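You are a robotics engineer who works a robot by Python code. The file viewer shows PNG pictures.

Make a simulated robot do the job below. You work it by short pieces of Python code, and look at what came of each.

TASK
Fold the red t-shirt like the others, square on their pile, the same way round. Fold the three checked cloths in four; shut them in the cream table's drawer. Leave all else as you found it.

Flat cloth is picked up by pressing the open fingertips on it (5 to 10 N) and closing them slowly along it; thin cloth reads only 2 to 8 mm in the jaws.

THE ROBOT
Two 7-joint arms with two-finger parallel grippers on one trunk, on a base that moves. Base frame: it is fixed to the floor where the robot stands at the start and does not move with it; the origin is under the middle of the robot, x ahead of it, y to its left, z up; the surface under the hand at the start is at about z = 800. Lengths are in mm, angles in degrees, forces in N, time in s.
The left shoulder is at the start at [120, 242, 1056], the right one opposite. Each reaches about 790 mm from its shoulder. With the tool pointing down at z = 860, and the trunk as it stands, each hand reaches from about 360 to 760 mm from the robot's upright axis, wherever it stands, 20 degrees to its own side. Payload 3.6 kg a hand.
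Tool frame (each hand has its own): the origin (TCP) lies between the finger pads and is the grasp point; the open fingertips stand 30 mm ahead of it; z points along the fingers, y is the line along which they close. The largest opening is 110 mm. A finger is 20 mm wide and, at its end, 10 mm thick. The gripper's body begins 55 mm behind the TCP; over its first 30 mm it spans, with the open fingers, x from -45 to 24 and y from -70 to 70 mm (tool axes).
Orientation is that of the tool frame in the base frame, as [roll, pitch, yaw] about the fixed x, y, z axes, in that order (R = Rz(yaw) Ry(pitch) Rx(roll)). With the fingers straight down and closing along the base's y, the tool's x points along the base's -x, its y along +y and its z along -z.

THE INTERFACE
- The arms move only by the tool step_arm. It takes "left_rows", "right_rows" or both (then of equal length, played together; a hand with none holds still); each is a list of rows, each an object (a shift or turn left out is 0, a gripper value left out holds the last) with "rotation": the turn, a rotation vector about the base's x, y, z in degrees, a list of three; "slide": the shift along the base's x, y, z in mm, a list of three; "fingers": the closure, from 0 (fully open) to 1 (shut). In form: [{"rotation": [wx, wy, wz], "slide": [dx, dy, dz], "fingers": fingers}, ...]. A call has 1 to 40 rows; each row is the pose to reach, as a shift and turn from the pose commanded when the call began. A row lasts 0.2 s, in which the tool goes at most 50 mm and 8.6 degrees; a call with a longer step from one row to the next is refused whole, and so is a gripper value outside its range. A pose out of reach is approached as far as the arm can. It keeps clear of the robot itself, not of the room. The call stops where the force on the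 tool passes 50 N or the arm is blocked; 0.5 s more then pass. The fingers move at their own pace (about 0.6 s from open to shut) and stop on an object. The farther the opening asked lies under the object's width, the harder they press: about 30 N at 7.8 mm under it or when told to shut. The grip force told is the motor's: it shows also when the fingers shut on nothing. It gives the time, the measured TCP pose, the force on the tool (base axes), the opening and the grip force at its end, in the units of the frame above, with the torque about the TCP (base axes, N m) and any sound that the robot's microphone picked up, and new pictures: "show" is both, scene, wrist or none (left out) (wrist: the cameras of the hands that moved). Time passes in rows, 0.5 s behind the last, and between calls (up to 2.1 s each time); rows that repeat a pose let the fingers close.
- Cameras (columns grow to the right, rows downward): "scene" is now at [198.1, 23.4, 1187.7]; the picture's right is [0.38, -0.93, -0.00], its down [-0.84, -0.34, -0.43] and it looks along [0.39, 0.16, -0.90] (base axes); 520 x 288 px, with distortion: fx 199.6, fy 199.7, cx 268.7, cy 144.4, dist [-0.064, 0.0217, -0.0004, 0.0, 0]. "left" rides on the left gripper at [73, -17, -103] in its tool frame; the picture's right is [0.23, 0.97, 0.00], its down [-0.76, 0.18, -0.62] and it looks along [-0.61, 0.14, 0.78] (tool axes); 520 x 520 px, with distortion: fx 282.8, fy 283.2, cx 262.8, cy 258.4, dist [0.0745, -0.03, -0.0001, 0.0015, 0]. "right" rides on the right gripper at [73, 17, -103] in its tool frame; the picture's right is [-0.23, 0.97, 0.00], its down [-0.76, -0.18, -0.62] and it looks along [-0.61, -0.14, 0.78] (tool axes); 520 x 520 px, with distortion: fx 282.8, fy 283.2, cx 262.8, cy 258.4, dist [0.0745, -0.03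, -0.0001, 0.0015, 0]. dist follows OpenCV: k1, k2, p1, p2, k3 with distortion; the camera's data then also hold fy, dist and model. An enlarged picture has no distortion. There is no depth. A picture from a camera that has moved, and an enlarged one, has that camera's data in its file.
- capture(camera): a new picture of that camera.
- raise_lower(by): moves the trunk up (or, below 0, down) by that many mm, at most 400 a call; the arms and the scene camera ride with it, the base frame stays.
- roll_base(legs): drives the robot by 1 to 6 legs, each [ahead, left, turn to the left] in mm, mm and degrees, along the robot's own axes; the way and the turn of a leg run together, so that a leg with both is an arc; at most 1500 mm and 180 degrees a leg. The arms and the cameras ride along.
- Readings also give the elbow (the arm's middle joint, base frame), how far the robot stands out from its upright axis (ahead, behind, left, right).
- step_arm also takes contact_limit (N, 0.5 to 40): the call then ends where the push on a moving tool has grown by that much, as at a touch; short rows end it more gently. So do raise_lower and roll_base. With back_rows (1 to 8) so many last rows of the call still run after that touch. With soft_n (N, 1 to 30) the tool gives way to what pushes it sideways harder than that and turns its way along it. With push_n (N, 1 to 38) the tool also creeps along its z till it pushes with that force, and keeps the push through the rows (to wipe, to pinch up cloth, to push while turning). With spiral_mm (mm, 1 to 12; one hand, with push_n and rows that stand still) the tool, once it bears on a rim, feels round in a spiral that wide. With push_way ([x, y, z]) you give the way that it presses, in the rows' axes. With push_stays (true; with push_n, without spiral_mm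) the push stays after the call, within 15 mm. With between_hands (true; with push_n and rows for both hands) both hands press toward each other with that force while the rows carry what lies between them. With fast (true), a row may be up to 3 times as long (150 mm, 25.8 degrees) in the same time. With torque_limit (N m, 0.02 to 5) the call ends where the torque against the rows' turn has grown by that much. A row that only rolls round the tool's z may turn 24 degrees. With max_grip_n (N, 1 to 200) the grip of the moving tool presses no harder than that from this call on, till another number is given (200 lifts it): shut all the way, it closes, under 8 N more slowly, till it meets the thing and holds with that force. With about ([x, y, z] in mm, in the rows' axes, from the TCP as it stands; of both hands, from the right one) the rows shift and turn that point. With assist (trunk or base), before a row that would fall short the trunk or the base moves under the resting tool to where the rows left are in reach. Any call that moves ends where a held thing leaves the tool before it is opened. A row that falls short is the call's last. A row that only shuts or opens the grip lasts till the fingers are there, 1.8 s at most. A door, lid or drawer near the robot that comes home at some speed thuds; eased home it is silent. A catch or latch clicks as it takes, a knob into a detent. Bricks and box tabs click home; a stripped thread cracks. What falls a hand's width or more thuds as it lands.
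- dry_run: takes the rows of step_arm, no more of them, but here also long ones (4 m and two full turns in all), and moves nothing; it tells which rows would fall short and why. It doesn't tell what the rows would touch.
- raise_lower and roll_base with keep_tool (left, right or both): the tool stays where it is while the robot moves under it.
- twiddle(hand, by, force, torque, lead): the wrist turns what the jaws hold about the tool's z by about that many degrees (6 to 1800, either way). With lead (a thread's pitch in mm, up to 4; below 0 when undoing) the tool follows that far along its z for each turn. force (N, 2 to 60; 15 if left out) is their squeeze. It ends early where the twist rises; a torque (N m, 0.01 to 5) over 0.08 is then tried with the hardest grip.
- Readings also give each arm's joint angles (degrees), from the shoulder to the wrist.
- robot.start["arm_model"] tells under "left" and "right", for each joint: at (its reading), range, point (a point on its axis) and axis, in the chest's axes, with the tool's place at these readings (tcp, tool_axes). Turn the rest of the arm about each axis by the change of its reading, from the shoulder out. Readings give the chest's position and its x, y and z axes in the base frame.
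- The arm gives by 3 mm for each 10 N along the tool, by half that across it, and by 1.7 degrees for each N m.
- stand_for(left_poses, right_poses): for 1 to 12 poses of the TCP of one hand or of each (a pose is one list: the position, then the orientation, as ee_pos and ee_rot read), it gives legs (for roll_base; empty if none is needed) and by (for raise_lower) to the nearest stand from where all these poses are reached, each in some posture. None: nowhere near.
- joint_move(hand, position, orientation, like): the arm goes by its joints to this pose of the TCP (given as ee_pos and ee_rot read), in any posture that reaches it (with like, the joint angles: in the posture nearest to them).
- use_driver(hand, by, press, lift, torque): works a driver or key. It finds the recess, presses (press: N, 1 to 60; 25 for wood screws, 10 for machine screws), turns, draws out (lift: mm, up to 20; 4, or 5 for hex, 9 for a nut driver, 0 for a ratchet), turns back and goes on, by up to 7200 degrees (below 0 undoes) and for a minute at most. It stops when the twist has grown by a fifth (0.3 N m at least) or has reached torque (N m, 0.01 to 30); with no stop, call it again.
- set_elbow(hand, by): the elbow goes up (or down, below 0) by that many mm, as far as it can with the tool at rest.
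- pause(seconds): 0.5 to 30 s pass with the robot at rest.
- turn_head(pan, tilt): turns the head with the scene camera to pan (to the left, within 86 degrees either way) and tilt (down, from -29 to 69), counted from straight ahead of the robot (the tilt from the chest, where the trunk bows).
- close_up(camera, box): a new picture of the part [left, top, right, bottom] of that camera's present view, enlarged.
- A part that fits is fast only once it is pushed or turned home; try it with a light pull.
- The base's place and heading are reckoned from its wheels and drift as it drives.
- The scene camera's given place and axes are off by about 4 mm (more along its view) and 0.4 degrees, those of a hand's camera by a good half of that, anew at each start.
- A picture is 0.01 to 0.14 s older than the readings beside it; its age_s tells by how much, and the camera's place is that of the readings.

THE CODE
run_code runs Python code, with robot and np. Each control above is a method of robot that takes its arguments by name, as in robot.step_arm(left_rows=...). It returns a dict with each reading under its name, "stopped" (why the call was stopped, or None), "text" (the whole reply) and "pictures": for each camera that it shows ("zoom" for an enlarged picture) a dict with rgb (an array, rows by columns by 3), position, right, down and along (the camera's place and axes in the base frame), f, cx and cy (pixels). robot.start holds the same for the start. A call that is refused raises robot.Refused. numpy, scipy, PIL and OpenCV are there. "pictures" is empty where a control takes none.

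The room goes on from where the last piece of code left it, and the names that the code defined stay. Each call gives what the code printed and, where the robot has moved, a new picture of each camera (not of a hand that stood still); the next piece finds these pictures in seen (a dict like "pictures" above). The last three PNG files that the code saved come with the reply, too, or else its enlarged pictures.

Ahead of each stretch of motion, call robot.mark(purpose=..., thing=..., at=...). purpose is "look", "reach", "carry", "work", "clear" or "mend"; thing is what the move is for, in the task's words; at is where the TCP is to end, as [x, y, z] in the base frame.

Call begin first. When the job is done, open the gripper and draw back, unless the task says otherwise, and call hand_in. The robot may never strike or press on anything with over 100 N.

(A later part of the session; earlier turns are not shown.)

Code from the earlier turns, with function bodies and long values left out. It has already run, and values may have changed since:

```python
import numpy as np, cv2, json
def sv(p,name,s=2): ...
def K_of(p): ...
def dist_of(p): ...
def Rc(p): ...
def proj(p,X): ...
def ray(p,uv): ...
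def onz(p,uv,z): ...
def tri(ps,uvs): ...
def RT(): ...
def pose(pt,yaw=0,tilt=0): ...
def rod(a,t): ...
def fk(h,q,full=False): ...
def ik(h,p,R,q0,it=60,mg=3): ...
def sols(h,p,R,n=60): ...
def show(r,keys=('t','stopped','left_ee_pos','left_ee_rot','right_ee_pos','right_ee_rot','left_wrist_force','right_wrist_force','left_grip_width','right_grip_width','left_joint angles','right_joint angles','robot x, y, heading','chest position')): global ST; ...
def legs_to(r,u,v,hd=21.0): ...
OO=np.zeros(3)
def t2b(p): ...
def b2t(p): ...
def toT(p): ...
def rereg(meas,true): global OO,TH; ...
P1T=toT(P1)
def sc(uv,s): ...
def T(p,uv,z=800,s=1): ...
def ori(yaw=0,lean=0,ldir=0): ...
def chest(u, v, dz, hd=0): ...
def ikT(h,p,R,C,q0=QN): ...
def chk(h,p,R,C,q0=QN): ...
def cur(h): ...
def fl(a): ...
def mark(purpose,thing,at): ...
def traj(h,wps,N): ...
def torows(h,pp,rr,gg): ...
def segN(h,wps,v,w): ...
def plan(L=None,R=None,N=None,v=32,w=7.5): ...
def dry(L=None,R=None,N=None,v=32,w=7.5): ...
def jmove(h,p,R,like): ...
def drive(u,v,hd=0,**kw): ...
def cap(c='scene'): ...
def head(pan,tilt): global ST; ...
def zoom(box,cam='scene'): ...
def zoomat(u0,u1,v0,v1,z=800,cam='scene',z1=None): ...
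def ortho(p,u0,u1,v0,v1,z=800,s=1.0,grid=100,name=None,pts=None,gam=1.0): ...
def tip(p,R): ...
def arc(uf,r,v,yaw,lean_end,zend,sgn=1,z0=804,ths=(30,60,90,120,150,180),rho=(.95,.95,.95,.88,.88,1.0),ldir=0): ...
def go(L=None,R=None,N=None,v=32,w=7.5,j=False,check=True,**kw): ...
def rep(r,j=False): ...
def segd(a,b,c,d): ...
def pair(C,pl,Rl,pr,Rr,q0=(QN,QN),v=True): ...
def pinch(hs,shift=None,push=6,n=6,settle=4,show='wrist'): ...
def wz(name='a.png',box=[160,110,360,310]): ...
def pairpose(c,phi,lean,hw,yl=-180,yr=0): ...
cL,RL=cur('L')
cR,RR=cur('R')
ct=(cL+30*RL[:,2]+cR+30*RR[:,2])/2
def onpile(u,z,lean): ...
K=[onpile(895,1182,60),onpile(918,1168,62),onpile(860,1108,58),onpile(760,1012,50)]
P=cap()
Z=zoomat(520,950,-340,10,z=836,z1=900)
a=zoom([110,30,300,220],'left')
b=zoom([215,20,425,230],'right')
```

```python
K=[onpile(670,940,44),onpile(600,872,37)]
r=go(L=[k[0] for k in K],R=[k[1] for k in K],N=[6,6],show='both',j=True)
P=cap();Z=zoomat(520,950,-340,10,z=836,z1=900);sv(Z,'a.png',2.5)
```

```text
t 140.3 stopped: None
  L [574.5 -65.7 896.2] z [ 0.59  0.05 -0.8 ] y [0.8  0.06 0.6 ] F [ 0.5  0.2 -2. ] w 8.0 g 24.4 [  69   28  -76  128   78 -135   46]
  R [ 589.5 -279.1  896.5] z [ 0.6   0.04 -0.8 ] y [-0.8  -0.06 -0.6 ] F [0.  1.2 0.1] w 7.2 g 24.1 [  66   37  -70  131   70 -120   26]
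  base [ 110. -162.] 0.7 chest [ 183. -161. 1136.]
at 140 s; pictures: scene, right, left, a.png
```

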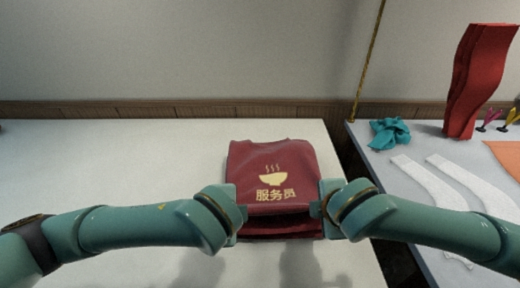

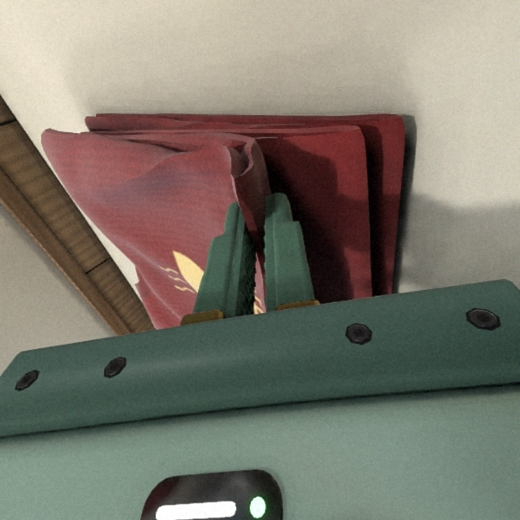

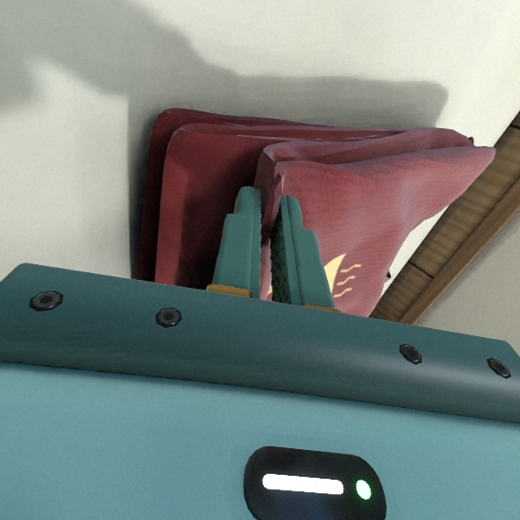

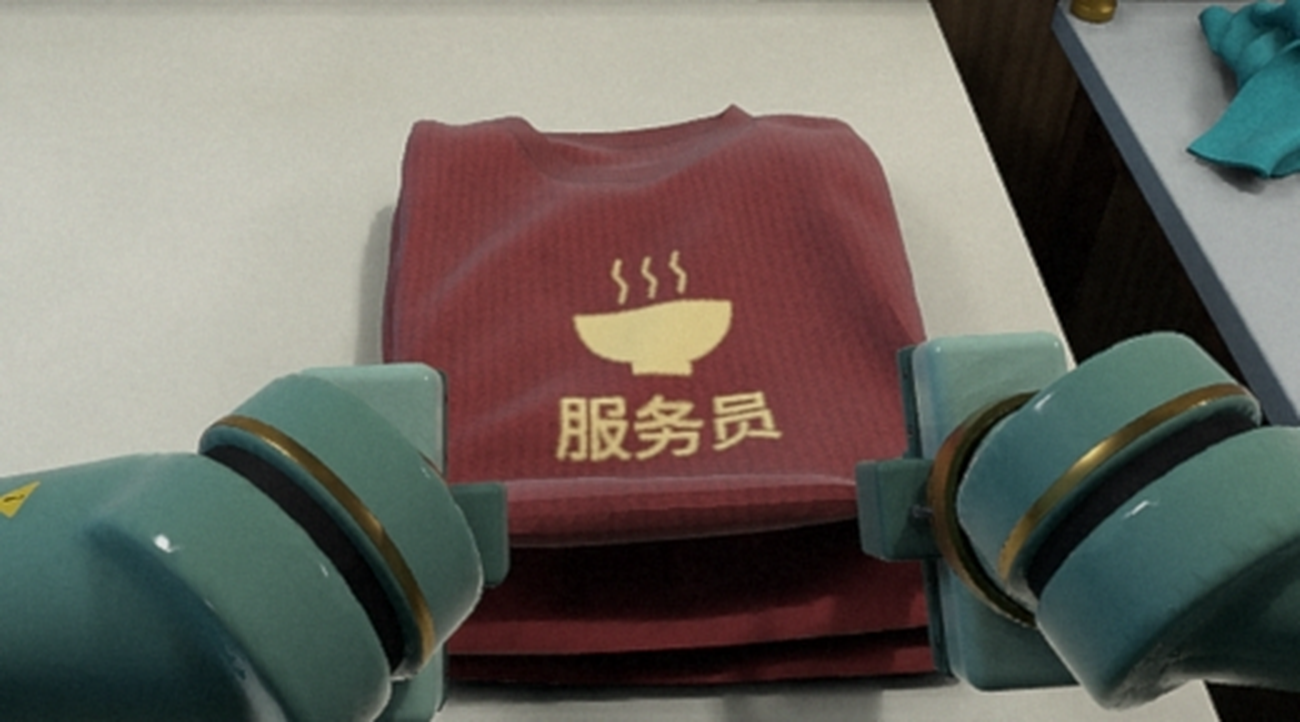

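```python
PR=cap('right');PL=cap('left')
print('L shoulder',tri([Z,PL],[sc([418,121],2.5),[494,149]]).round(),'R shoulder',tri([Z,PR],[sc([848,121],2.5),[44,130]]).round())
print('pile near corners L',T(PL,[[178,127]],834),T(PL,[[163,110]],815),' R',T(PR,[[358,127]],834),T(PR,[[401,116]],815),'far R',T(PR,[[86,117]],815))
a=zoom([270,60,520,310],'left');b=zoom([10,60,260,310],'right')
sv((255*(a['rgb']/255.)**.7).astype(np.uint8),'a.png',1.8);sv((255*(b['rgb']/255.)**.7).astype(np.uint8),'b.png',1.8)
```

```text
L shoulder [867. -14. 876.] R shoulder [ 894. -297.  858.]
pile near corners L [[559. -37. 834.]] [[559. -35. 815.]]  R [[ 574. -308.  834.]] [[ 561. -307.  815.]] far R [[ 893. -298.  815.]]
at 140 s; pictures: a.png, b.png
```

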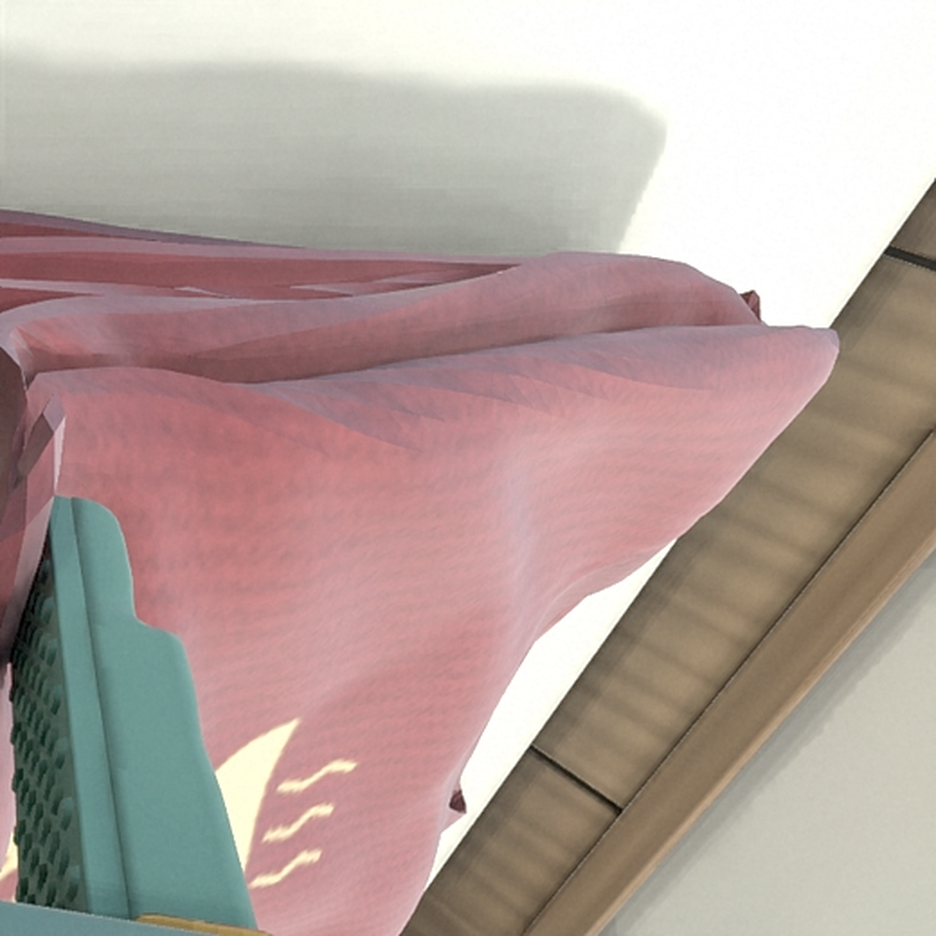

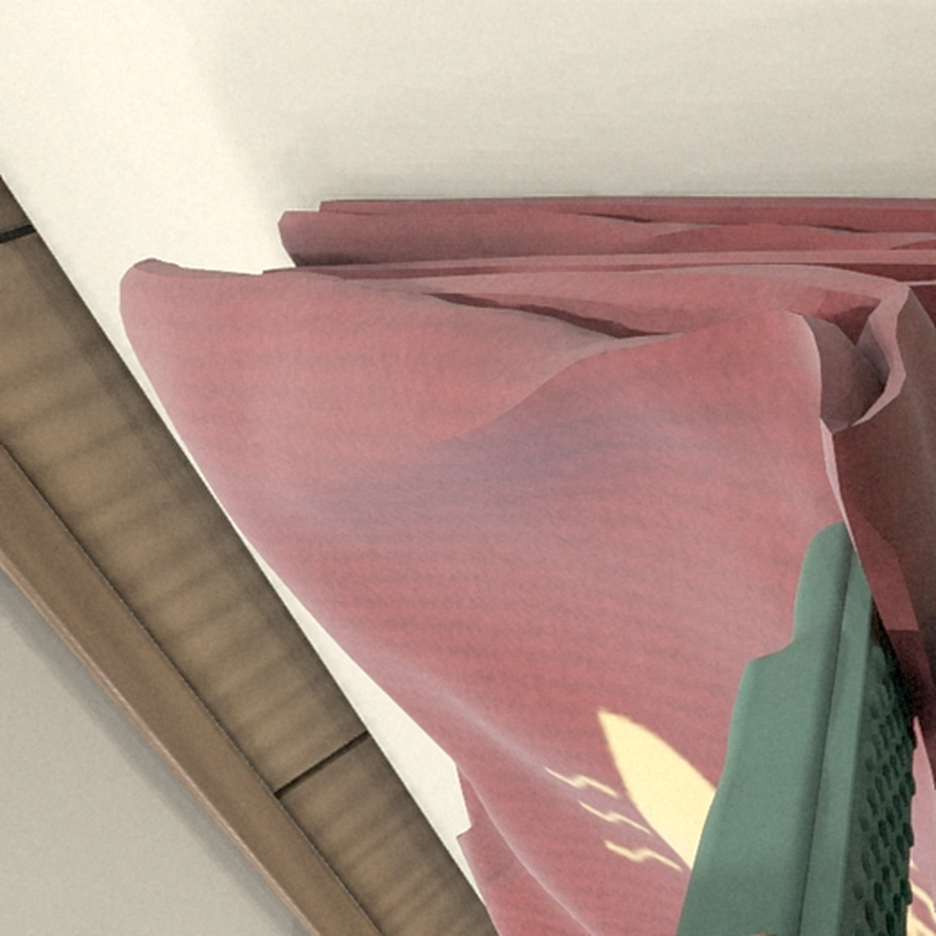

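```python
k=onpile(590,857,37)
A=k[0][1];B=k[1][1];up=np.array([0.8,0.058,0.6])
mark('carry','folded red t-shirt onto the pile',k[0][0])
WL=[k[0],(k[0][0]+up*20,None,50),(k[0][0]+up*20+[-42,4,26],ori(-86,25,4),54),(k[0][0]+[-30,70,110],ori(-88,10,0),60)]
WR=[k[1],(k[1][0]+up*20,None,50),(k[1][0]+up*20+[-42,-6,26],ori(94,25,4),54),(k[1][0]+[-35,-70,110],ori(92,10,0),60)]
r=go(L=WL[:1],R=WR[:1],N=[3])
mark('clear','folded red t-shirt',WL[-1][0])
r=go(L=WL[1:],R=WR[1:],N=[4,3,4],show='both',j=True)
P=cap();Z=zoomat(520,950,-340,10,z=836,z1=900);sv(Z,'a.png',2.5)
ortho([P,Z],500,960,-380,50,s=2,grid=50,name='b.png',z=855)
```

```text
t 141.7 stopped: None
  L [564.5 -66.2 881.2] z [ 0.6   0.04 -0.8 ] y [0.8  0.06 0.6 ] F [ 1.1 -0.2  0.6] w 8.0 g 24.6 
  R [ 579.9 -279.8  881.6] z [ 0.6   0.05 -0.8 ] y [-0.79 -0.06 -0.6 ] F [0.5 1.5 1. ] w 7.6 g 24.0 
t 144.5 stopped: None
  L [533.5   4.1 990.3] z [ 0.17 -0.01 -0.99] y [0.98 0.03 0.17] F [-0.1  0.6 -2.1] w 60.0 g 0.1 [  88   42  -66  128  132 -135   43]
  R [ 544.8 -350.6  990.6] z [ 0.17 -0.   -0.99] y [-0.98 -0.04 -0.17] F [0.  0.5 0.1] w 59.6 g 0.1 [  90   49  -68  128  130 -130   32]
  base [ 110. -162.] 0.7 chest [ 183. -161. 1137.]
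at 145 s; pictures: scene, right, left, a.png, b.png
```

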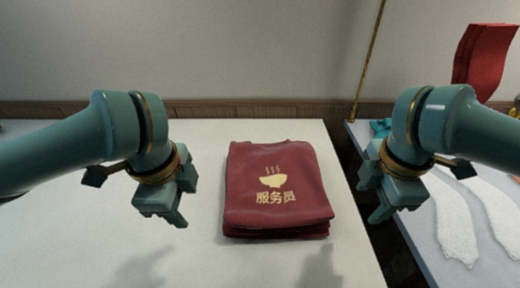

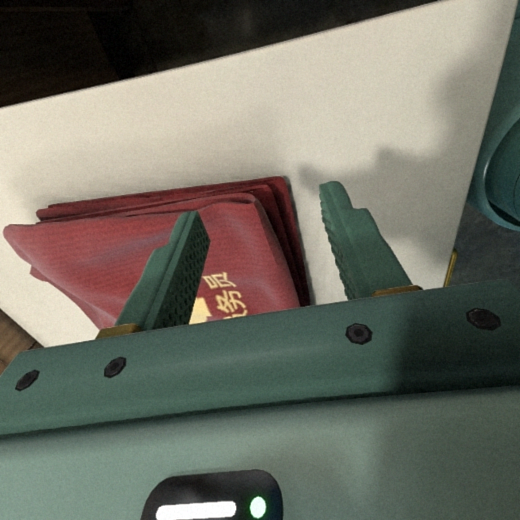

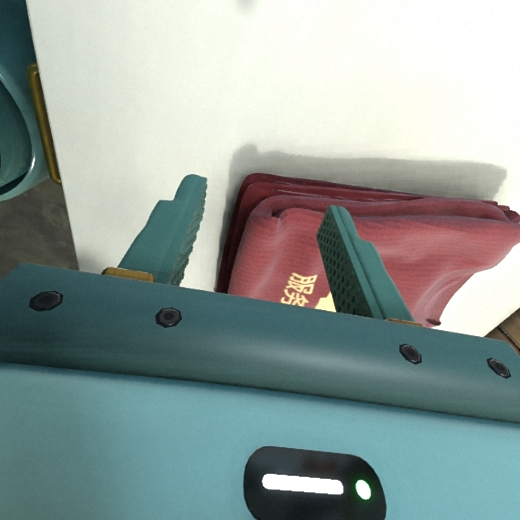

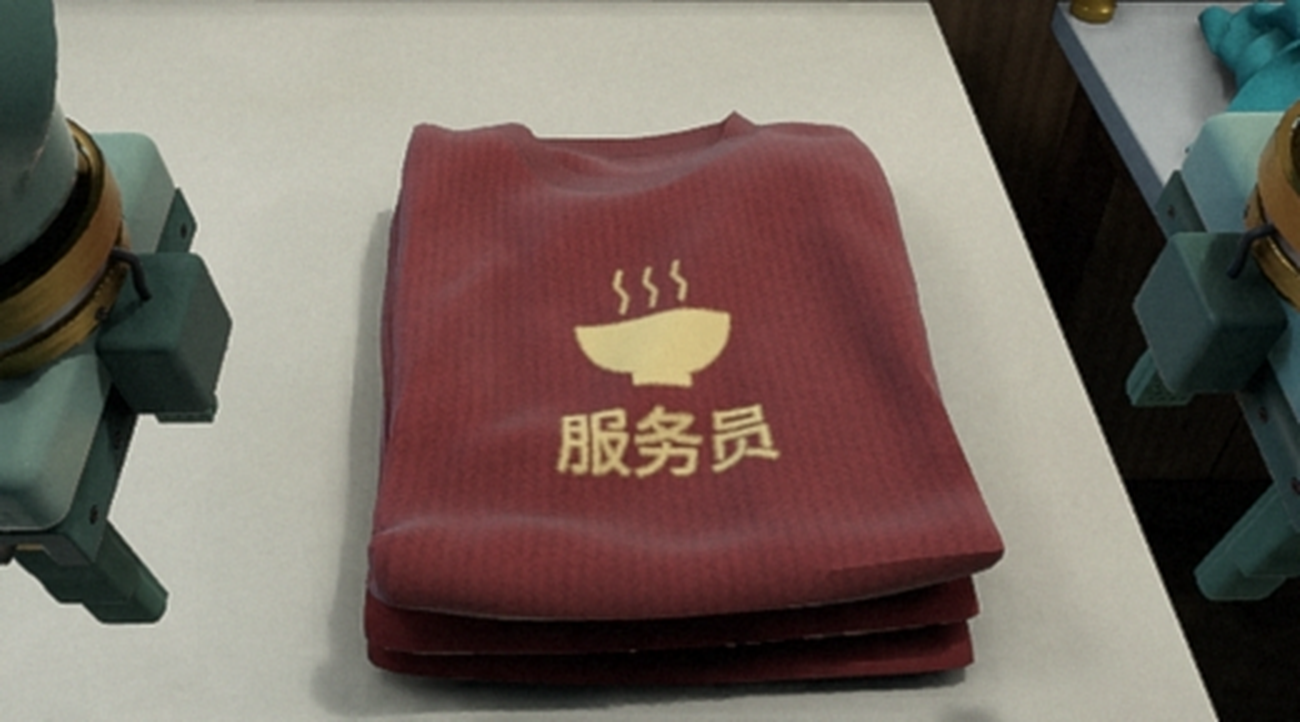

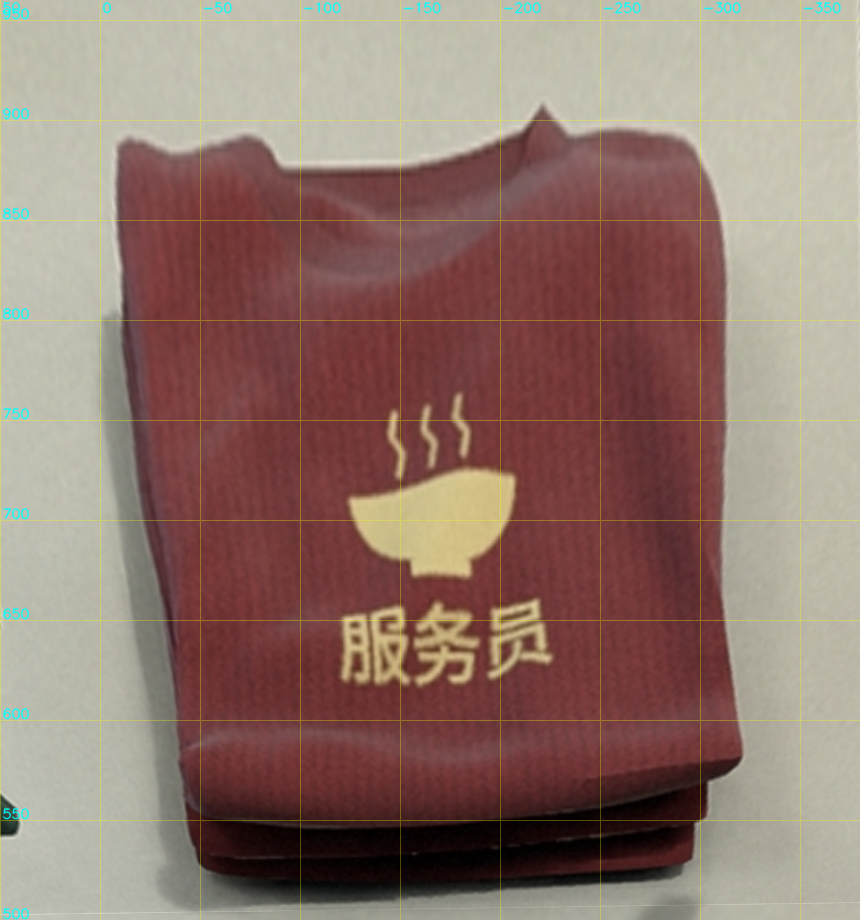

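```python
PL0=cap('left');PR0=cap('right');Zpile=Z
mark('reach','checked cloths',[560,1020,990])
drive(125,800)
P=head(22,50);sv(P,'a.png',2.5)
ortho([P],330,1200,500,1400,s=1.2,grid=100,name='b.png',z=800)
```

```text
t 150.0 stopped: None
  L [554.5 946.  990.7] z [ 0.17 -0.01 -0.99] y [0.99 0.01 0.17] F [ 0.3  0.8 -2.1] w 60.0 g 0.0 [  88   42  -66  128  132 -135   43]
  R [558.2 591.1 990.4] z [ 0.17 -0.01 -0.99] y [-0.99 -0.02 -0.17] F [-0.1  0.5  0.3] w 59.6 g 0.0 [  90   49  -68  128  130 -130   32]
  base [130. 790.] -0.4 chest [ 200.  788. 1137.]
at 151 s; pictures: scene, right, left, a.png, b.png
```

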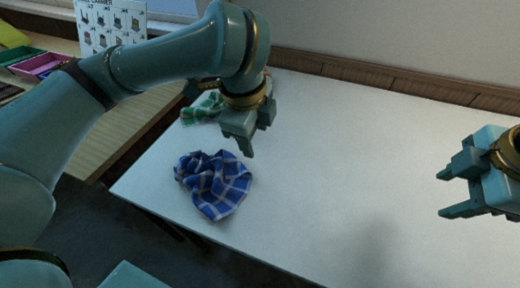

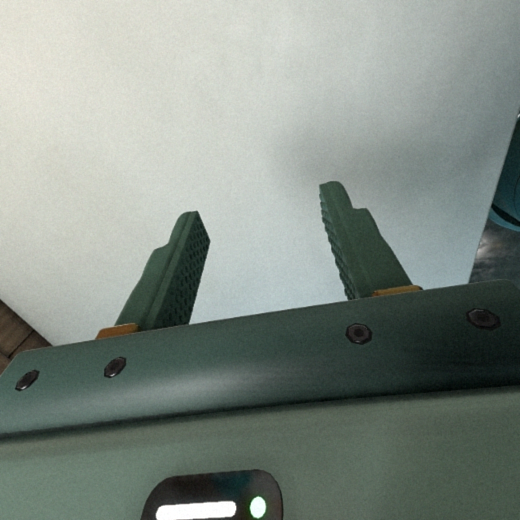

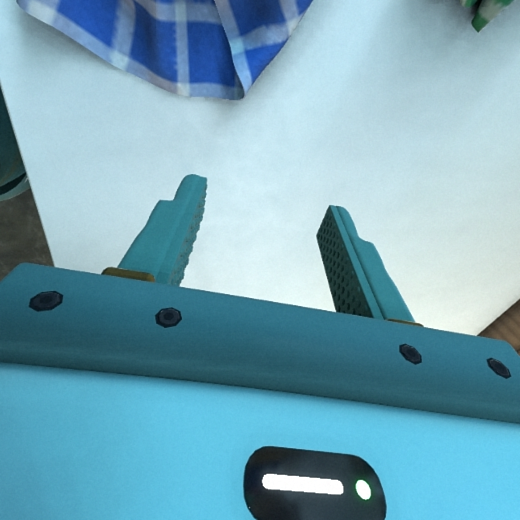

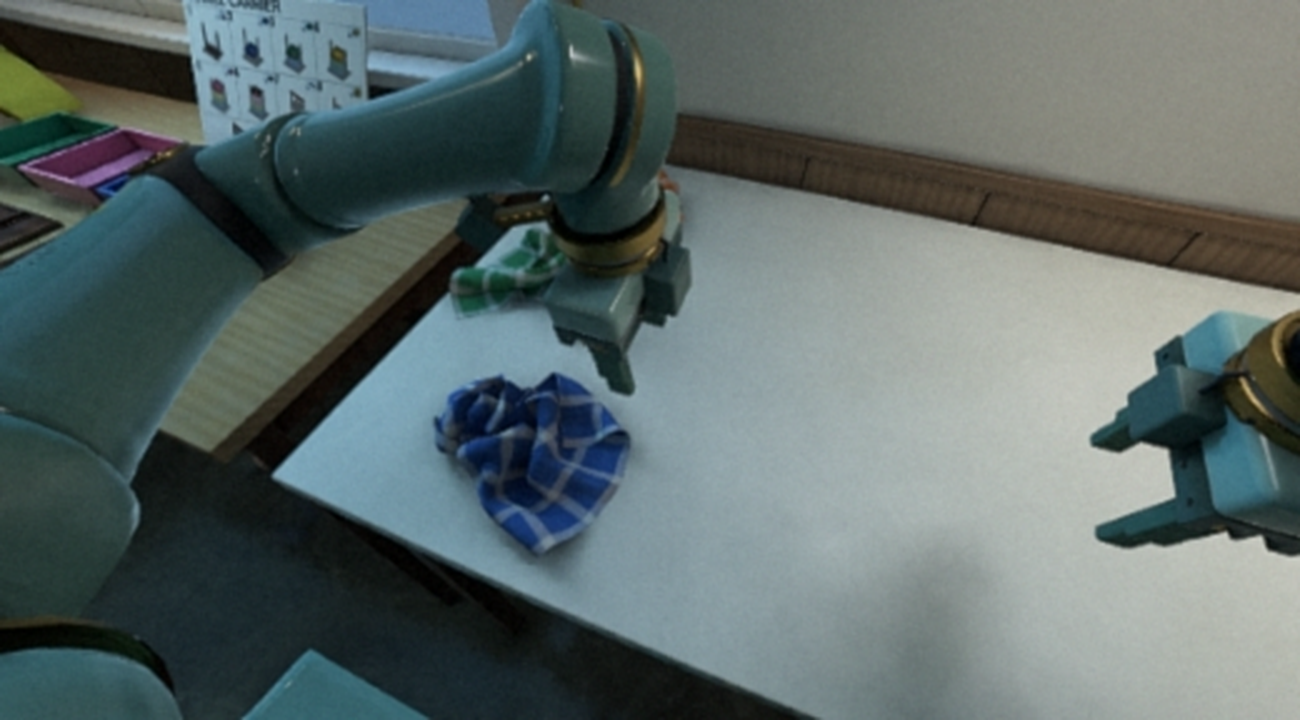

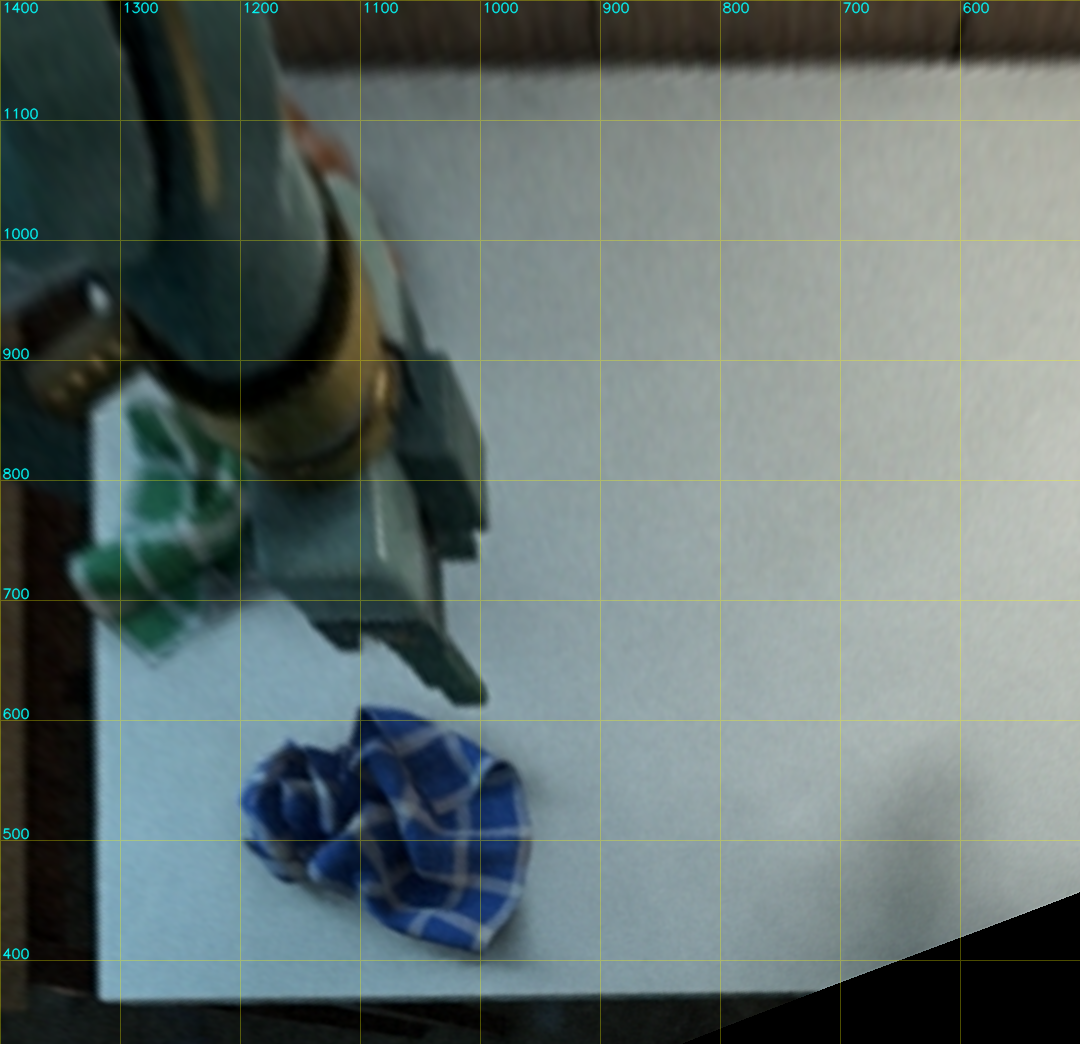

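```python
PL=cap('left');PR=cap('right')
eL=T(PL,[[2,97],[50,260]]);eR=T(PR,[[518,121],[471,281]]);print(eL,eR)
Z=zoomat(400,630,940,1220,z1=850);sv(Z,'a.png',2.5)
Zb=Z
ortho([Z],380,650,920,1240,s=3.2,grid=20,name='b.png',z=812)
sv(zoom([10,0,330,160],'left'),'c.png',2)
```

```text
[[378. 925. 800.]
 [379. 755. 800.]] [[380. 623. 800.]
 [377. 805. 800.]]
at 151 s; pictures: a.png, b.png, c.png
```

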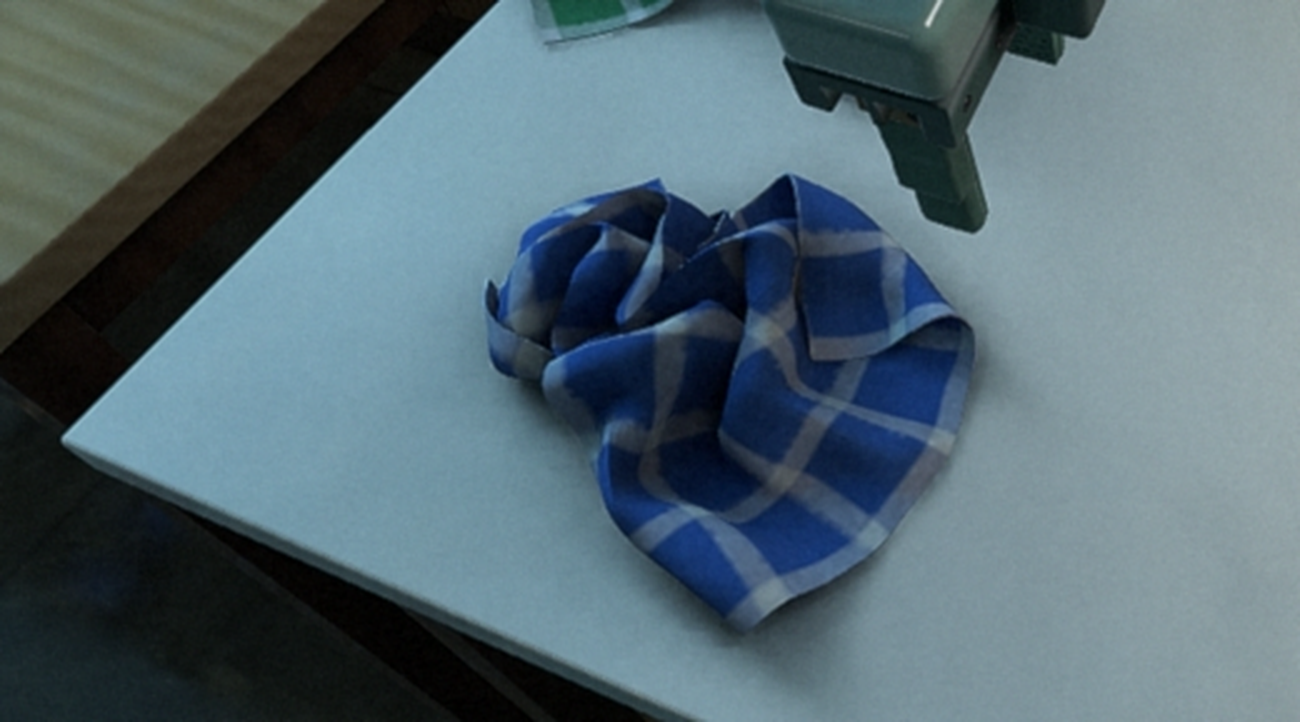

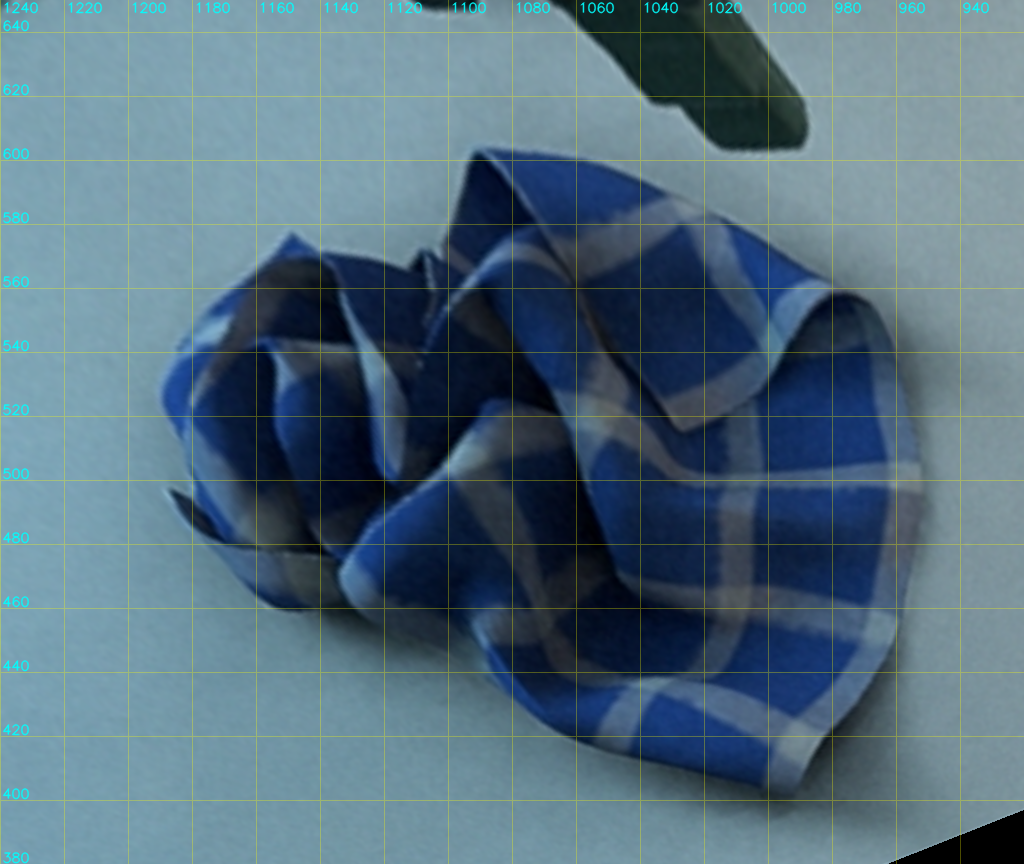

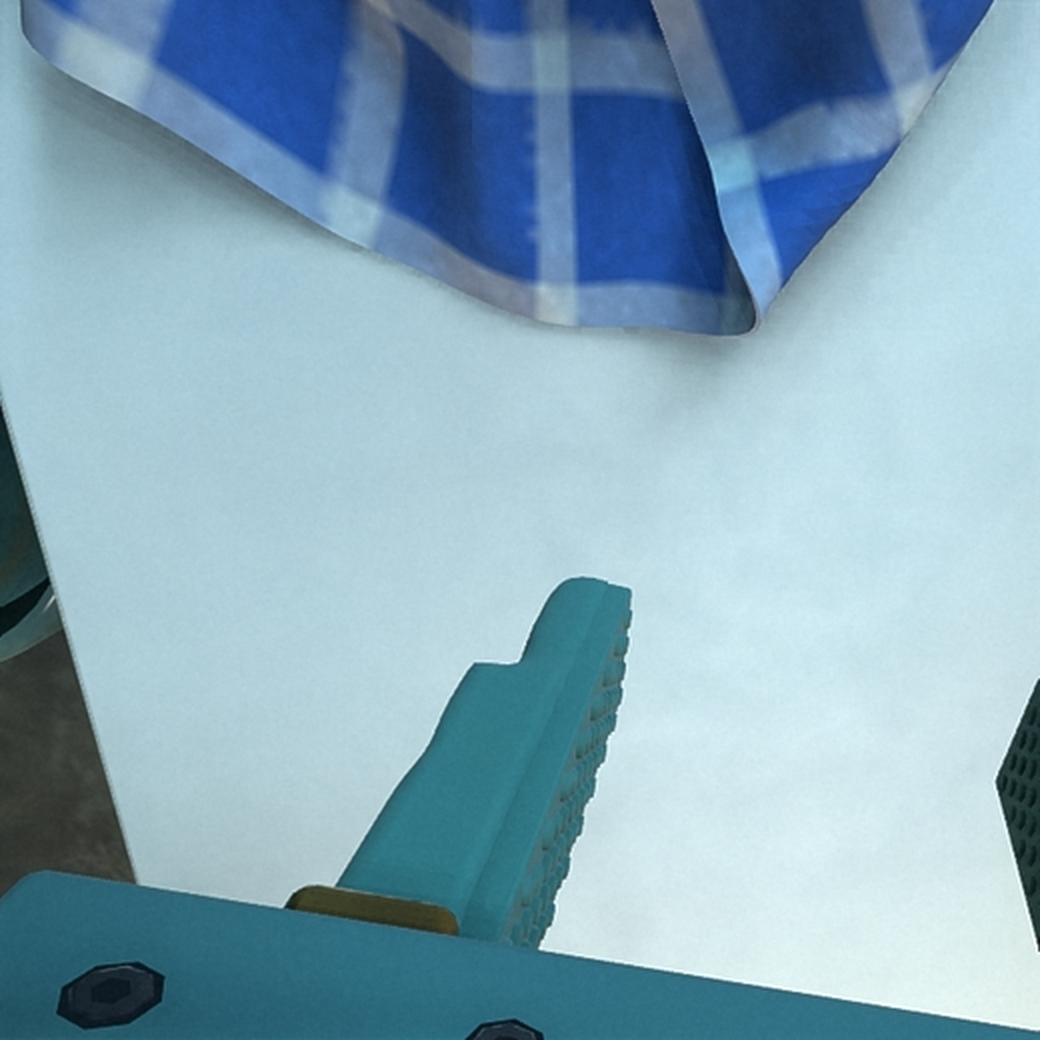

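```python
OO=OO+RT()@np.array([-9.,0,0])   # table edge back to u=388
mark('reach','blue checked cloth: top corner',[530,1020,905])
r=go(L=[([528,1022,915],ori(-53),36)],show='both',j=True)
PL=cap('left');Zb=zoomat(400,630,940,1220,z1=850)
sv(zoom([60,0,460,300],'left'),'a.png',2);sv(Zb,'b.png',2)
```

```text
t 152.9 stopped: None
  L [ 527.3 1021.7  914.8] z [-0.  0. -1.] y [ 0.8  0.6 -0. ] F [ 0.1  0.5 -1.6] w 36.0 g 0.1 [  76   58  -68  132  124 -123   60]
  R [566.9 590.9 990.6] z [ 0.17 -0.01 -0.99] y [-0.98 -0.02 -0.17] F [0.  0.3 0.1] w 59.6 g 0.2 [  90   49  -68  128  130 -130   32]
  base [139. 789.] -0.4 chest [ 209.  788. 1137.]
at 153 s; pictures: scene, left, a.png, b.png
```

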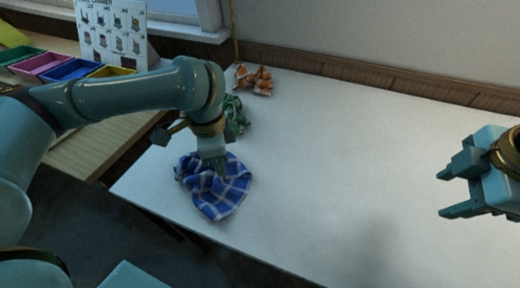

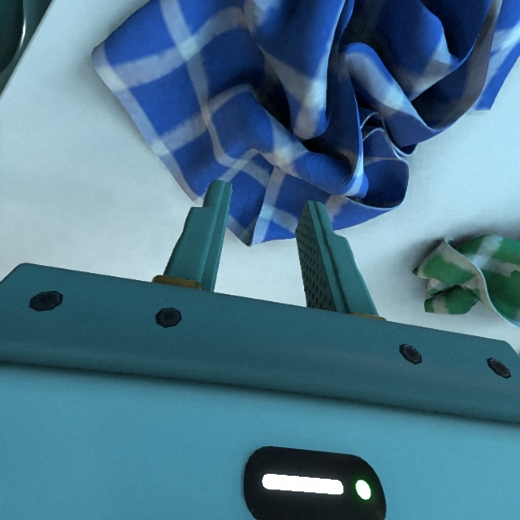

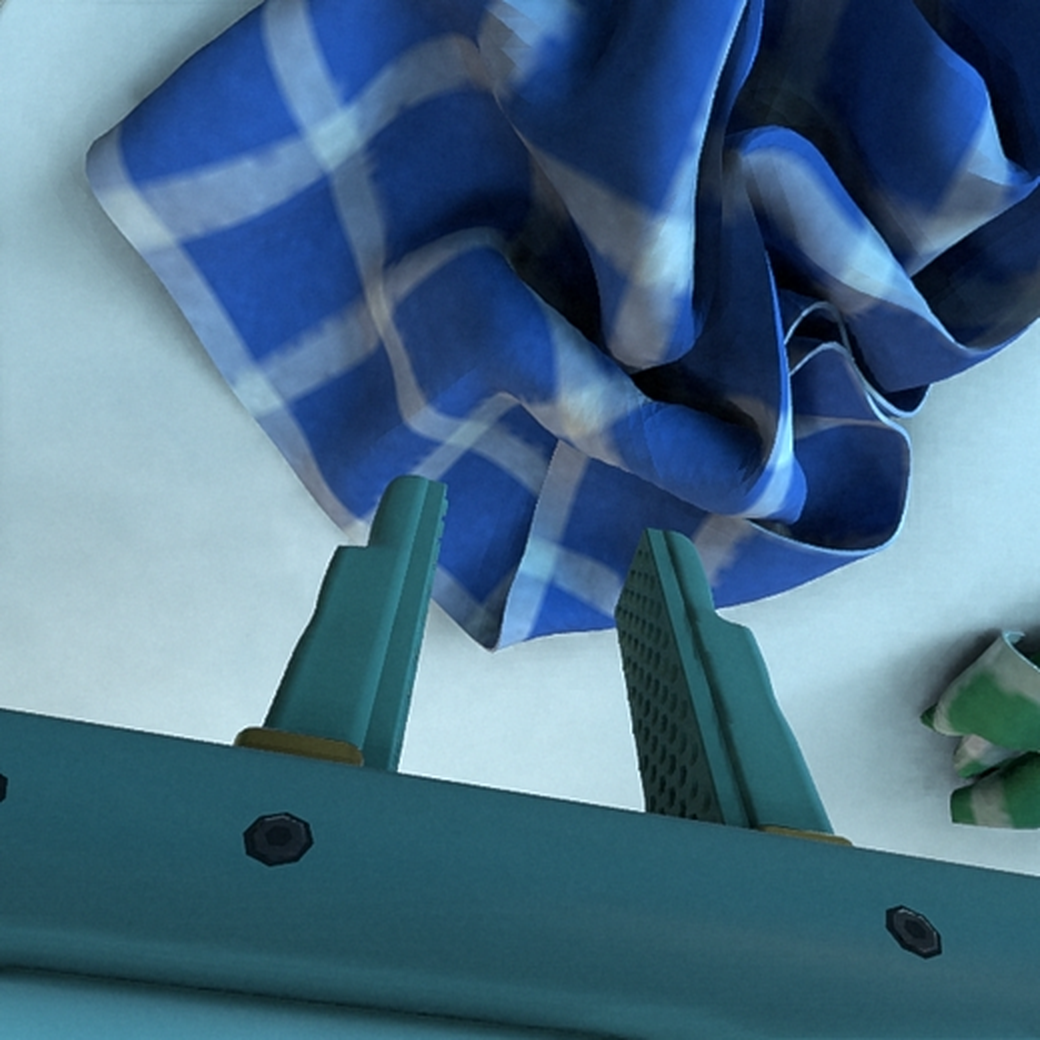

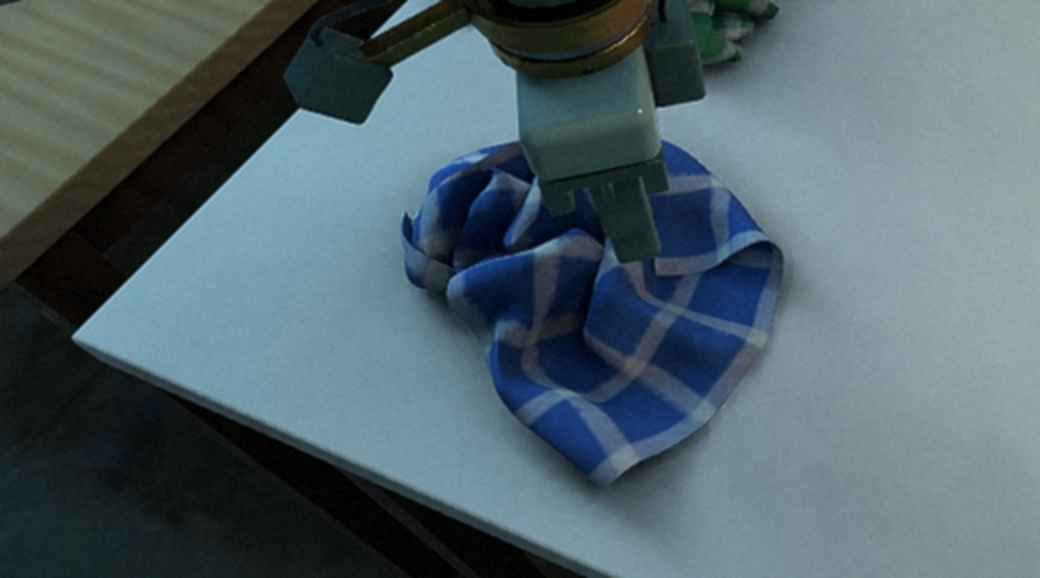

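```python
def tr(p,a,s,q,b,t):
    X=tri([p,q],[sc(a,s),sc(b,t)]);return X.round(1),(np.linalg.norm(proj(p,X)[0]-sc(a,s))*np.linalg.norm(X-p['position'])/p['f']).round(1)
Zl=zoom([60,0,460,300],'left')
print('A',tr(Zb,[657,274],2,Zl,[560,441],2))
print('stripe x',tr(Zb,[722,257],2,Zl,[535,556],2))
print('fold',tr(Zb,[775,243],2,Zl,[494,650],2))
print('B?',tr(Zb,[603,485],2,Zl,[90,160],2))
print('stripe near',tr(Zb,[625,462],2,Zl,[135,220],2))
print('stripe ',tr(Zb,[698,414],2,Zl,[255,395],2))
print('lower cross',tr(Zb,[665,305],2,Zl,[458,436],2))
print('far corner',T(PL,[[490,110],[476,108],[519,55]],802))
sv(zoom([380,0,520,140],'left'),'a.png',1.5);sv(zoom([220,130,350,260],'left'),'b.png',1.5)
```

```text
A (array([ 531.5, 1028.3,  808.1]), np.float64(5.2))
stripe x (array([555.1, 999.4, 808.1]), np.float64(4.9))
fold (array([568.5, 971.4, 819.4]), np.float64(4.3))
B? (array([414.7, 989.8, 814.5]), np.float64(4.9))
stripe near (array([427.9, 986.5, 813.6]), np.float64(3.9))
stripe  (array([469.2, 969.2, 799.3]), np.float64(5.4))
lower cross (array([ 510.9, 1010.1,  817.4]), np.float64(4.4))
far corner [[ 602. 1158.  802.]
 [ 594. 1152.  802.]
 [ 580. 1179.  802.]]
at 153 s; pictures: a.png, b.png
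```

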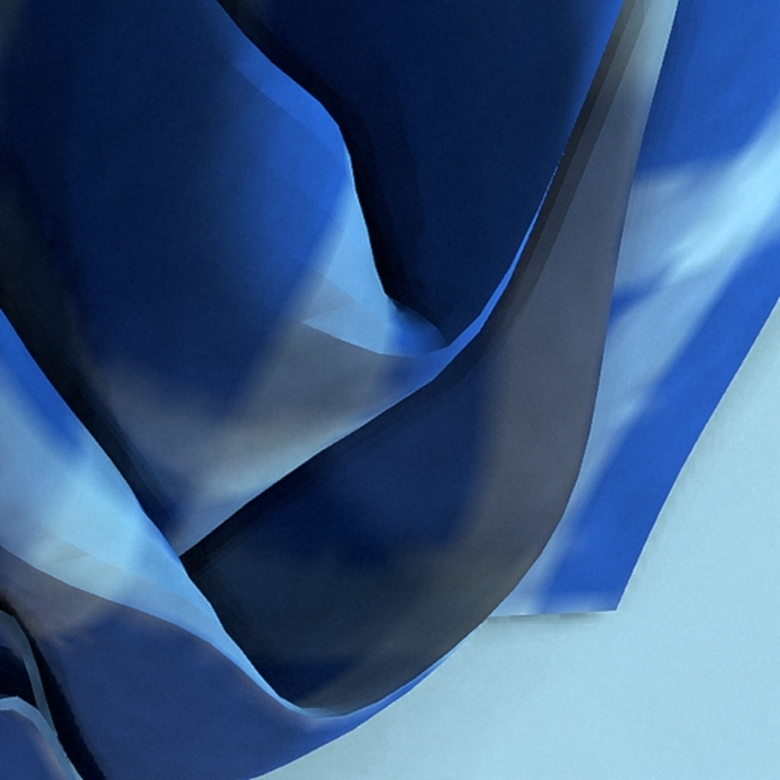

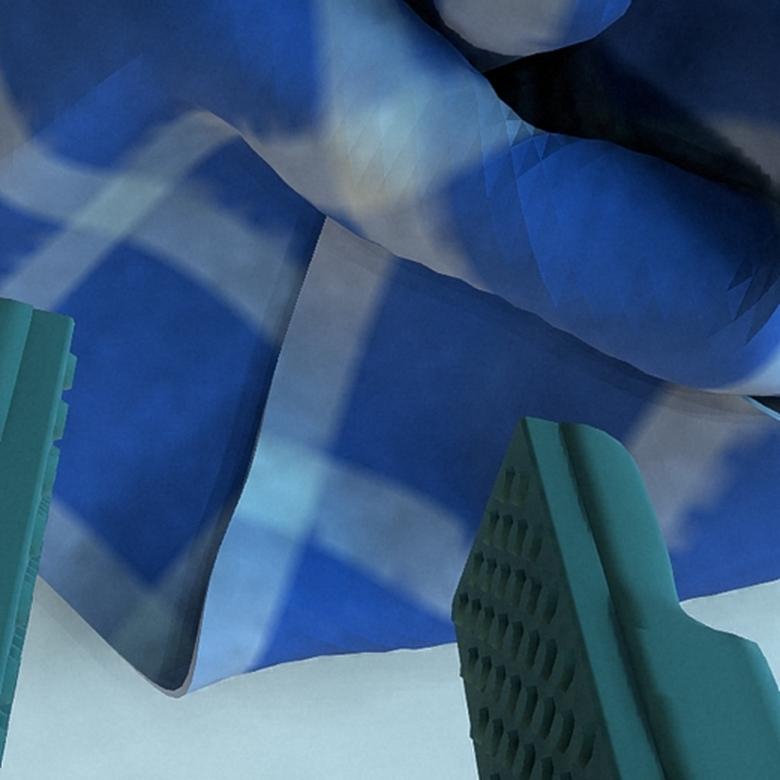

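```python
ZlA=Zl;PLA=PL
RA=ori(127,22,37);RC=ori(-44,6,226)
mark('reach','blue checked cloth: two corners',[535,1008,890])
r=go(L=[([575,1130,925],ori(-48),34),(tip([602,1172,880],RC),RC,34)],R=[([545,850,960],ori(112,15,20),44),(tip([530,1008,870],RA),RA,36)],N=[8,6],show='both',j=True)
Zl=zoom([100,20,400,320],'left');Zr=zoom([110,20,410,320],'right');sv(Zl,'a.png',2);sv(Zr,'b.png',2)
```

```text
t 156.8 stopped: None
  L [ 604.6 1175.3  909.6] z [-0.07 -0.08 -0.99] y [ 0.69  0.72 -0.1 ] F [ 0.3  0.8 -1.1] w 34.4 g 0.0 [  71   69  -59  102  127 -119   28]
  R [ 521.3 1001.4  898. ] z [ 0.3   0.23 -0.93] y [-0.74 -0.56 -0.37] F [-0.1  0.3  0.1] w 36.4 g 0.1 [  73  -20  -79   86   81 -118    7]
  base [139. 789.] -0.4 chest [ 209.  789. 1137.]
at 157 s; pictures: scene, right, left, a.png, b.png
```

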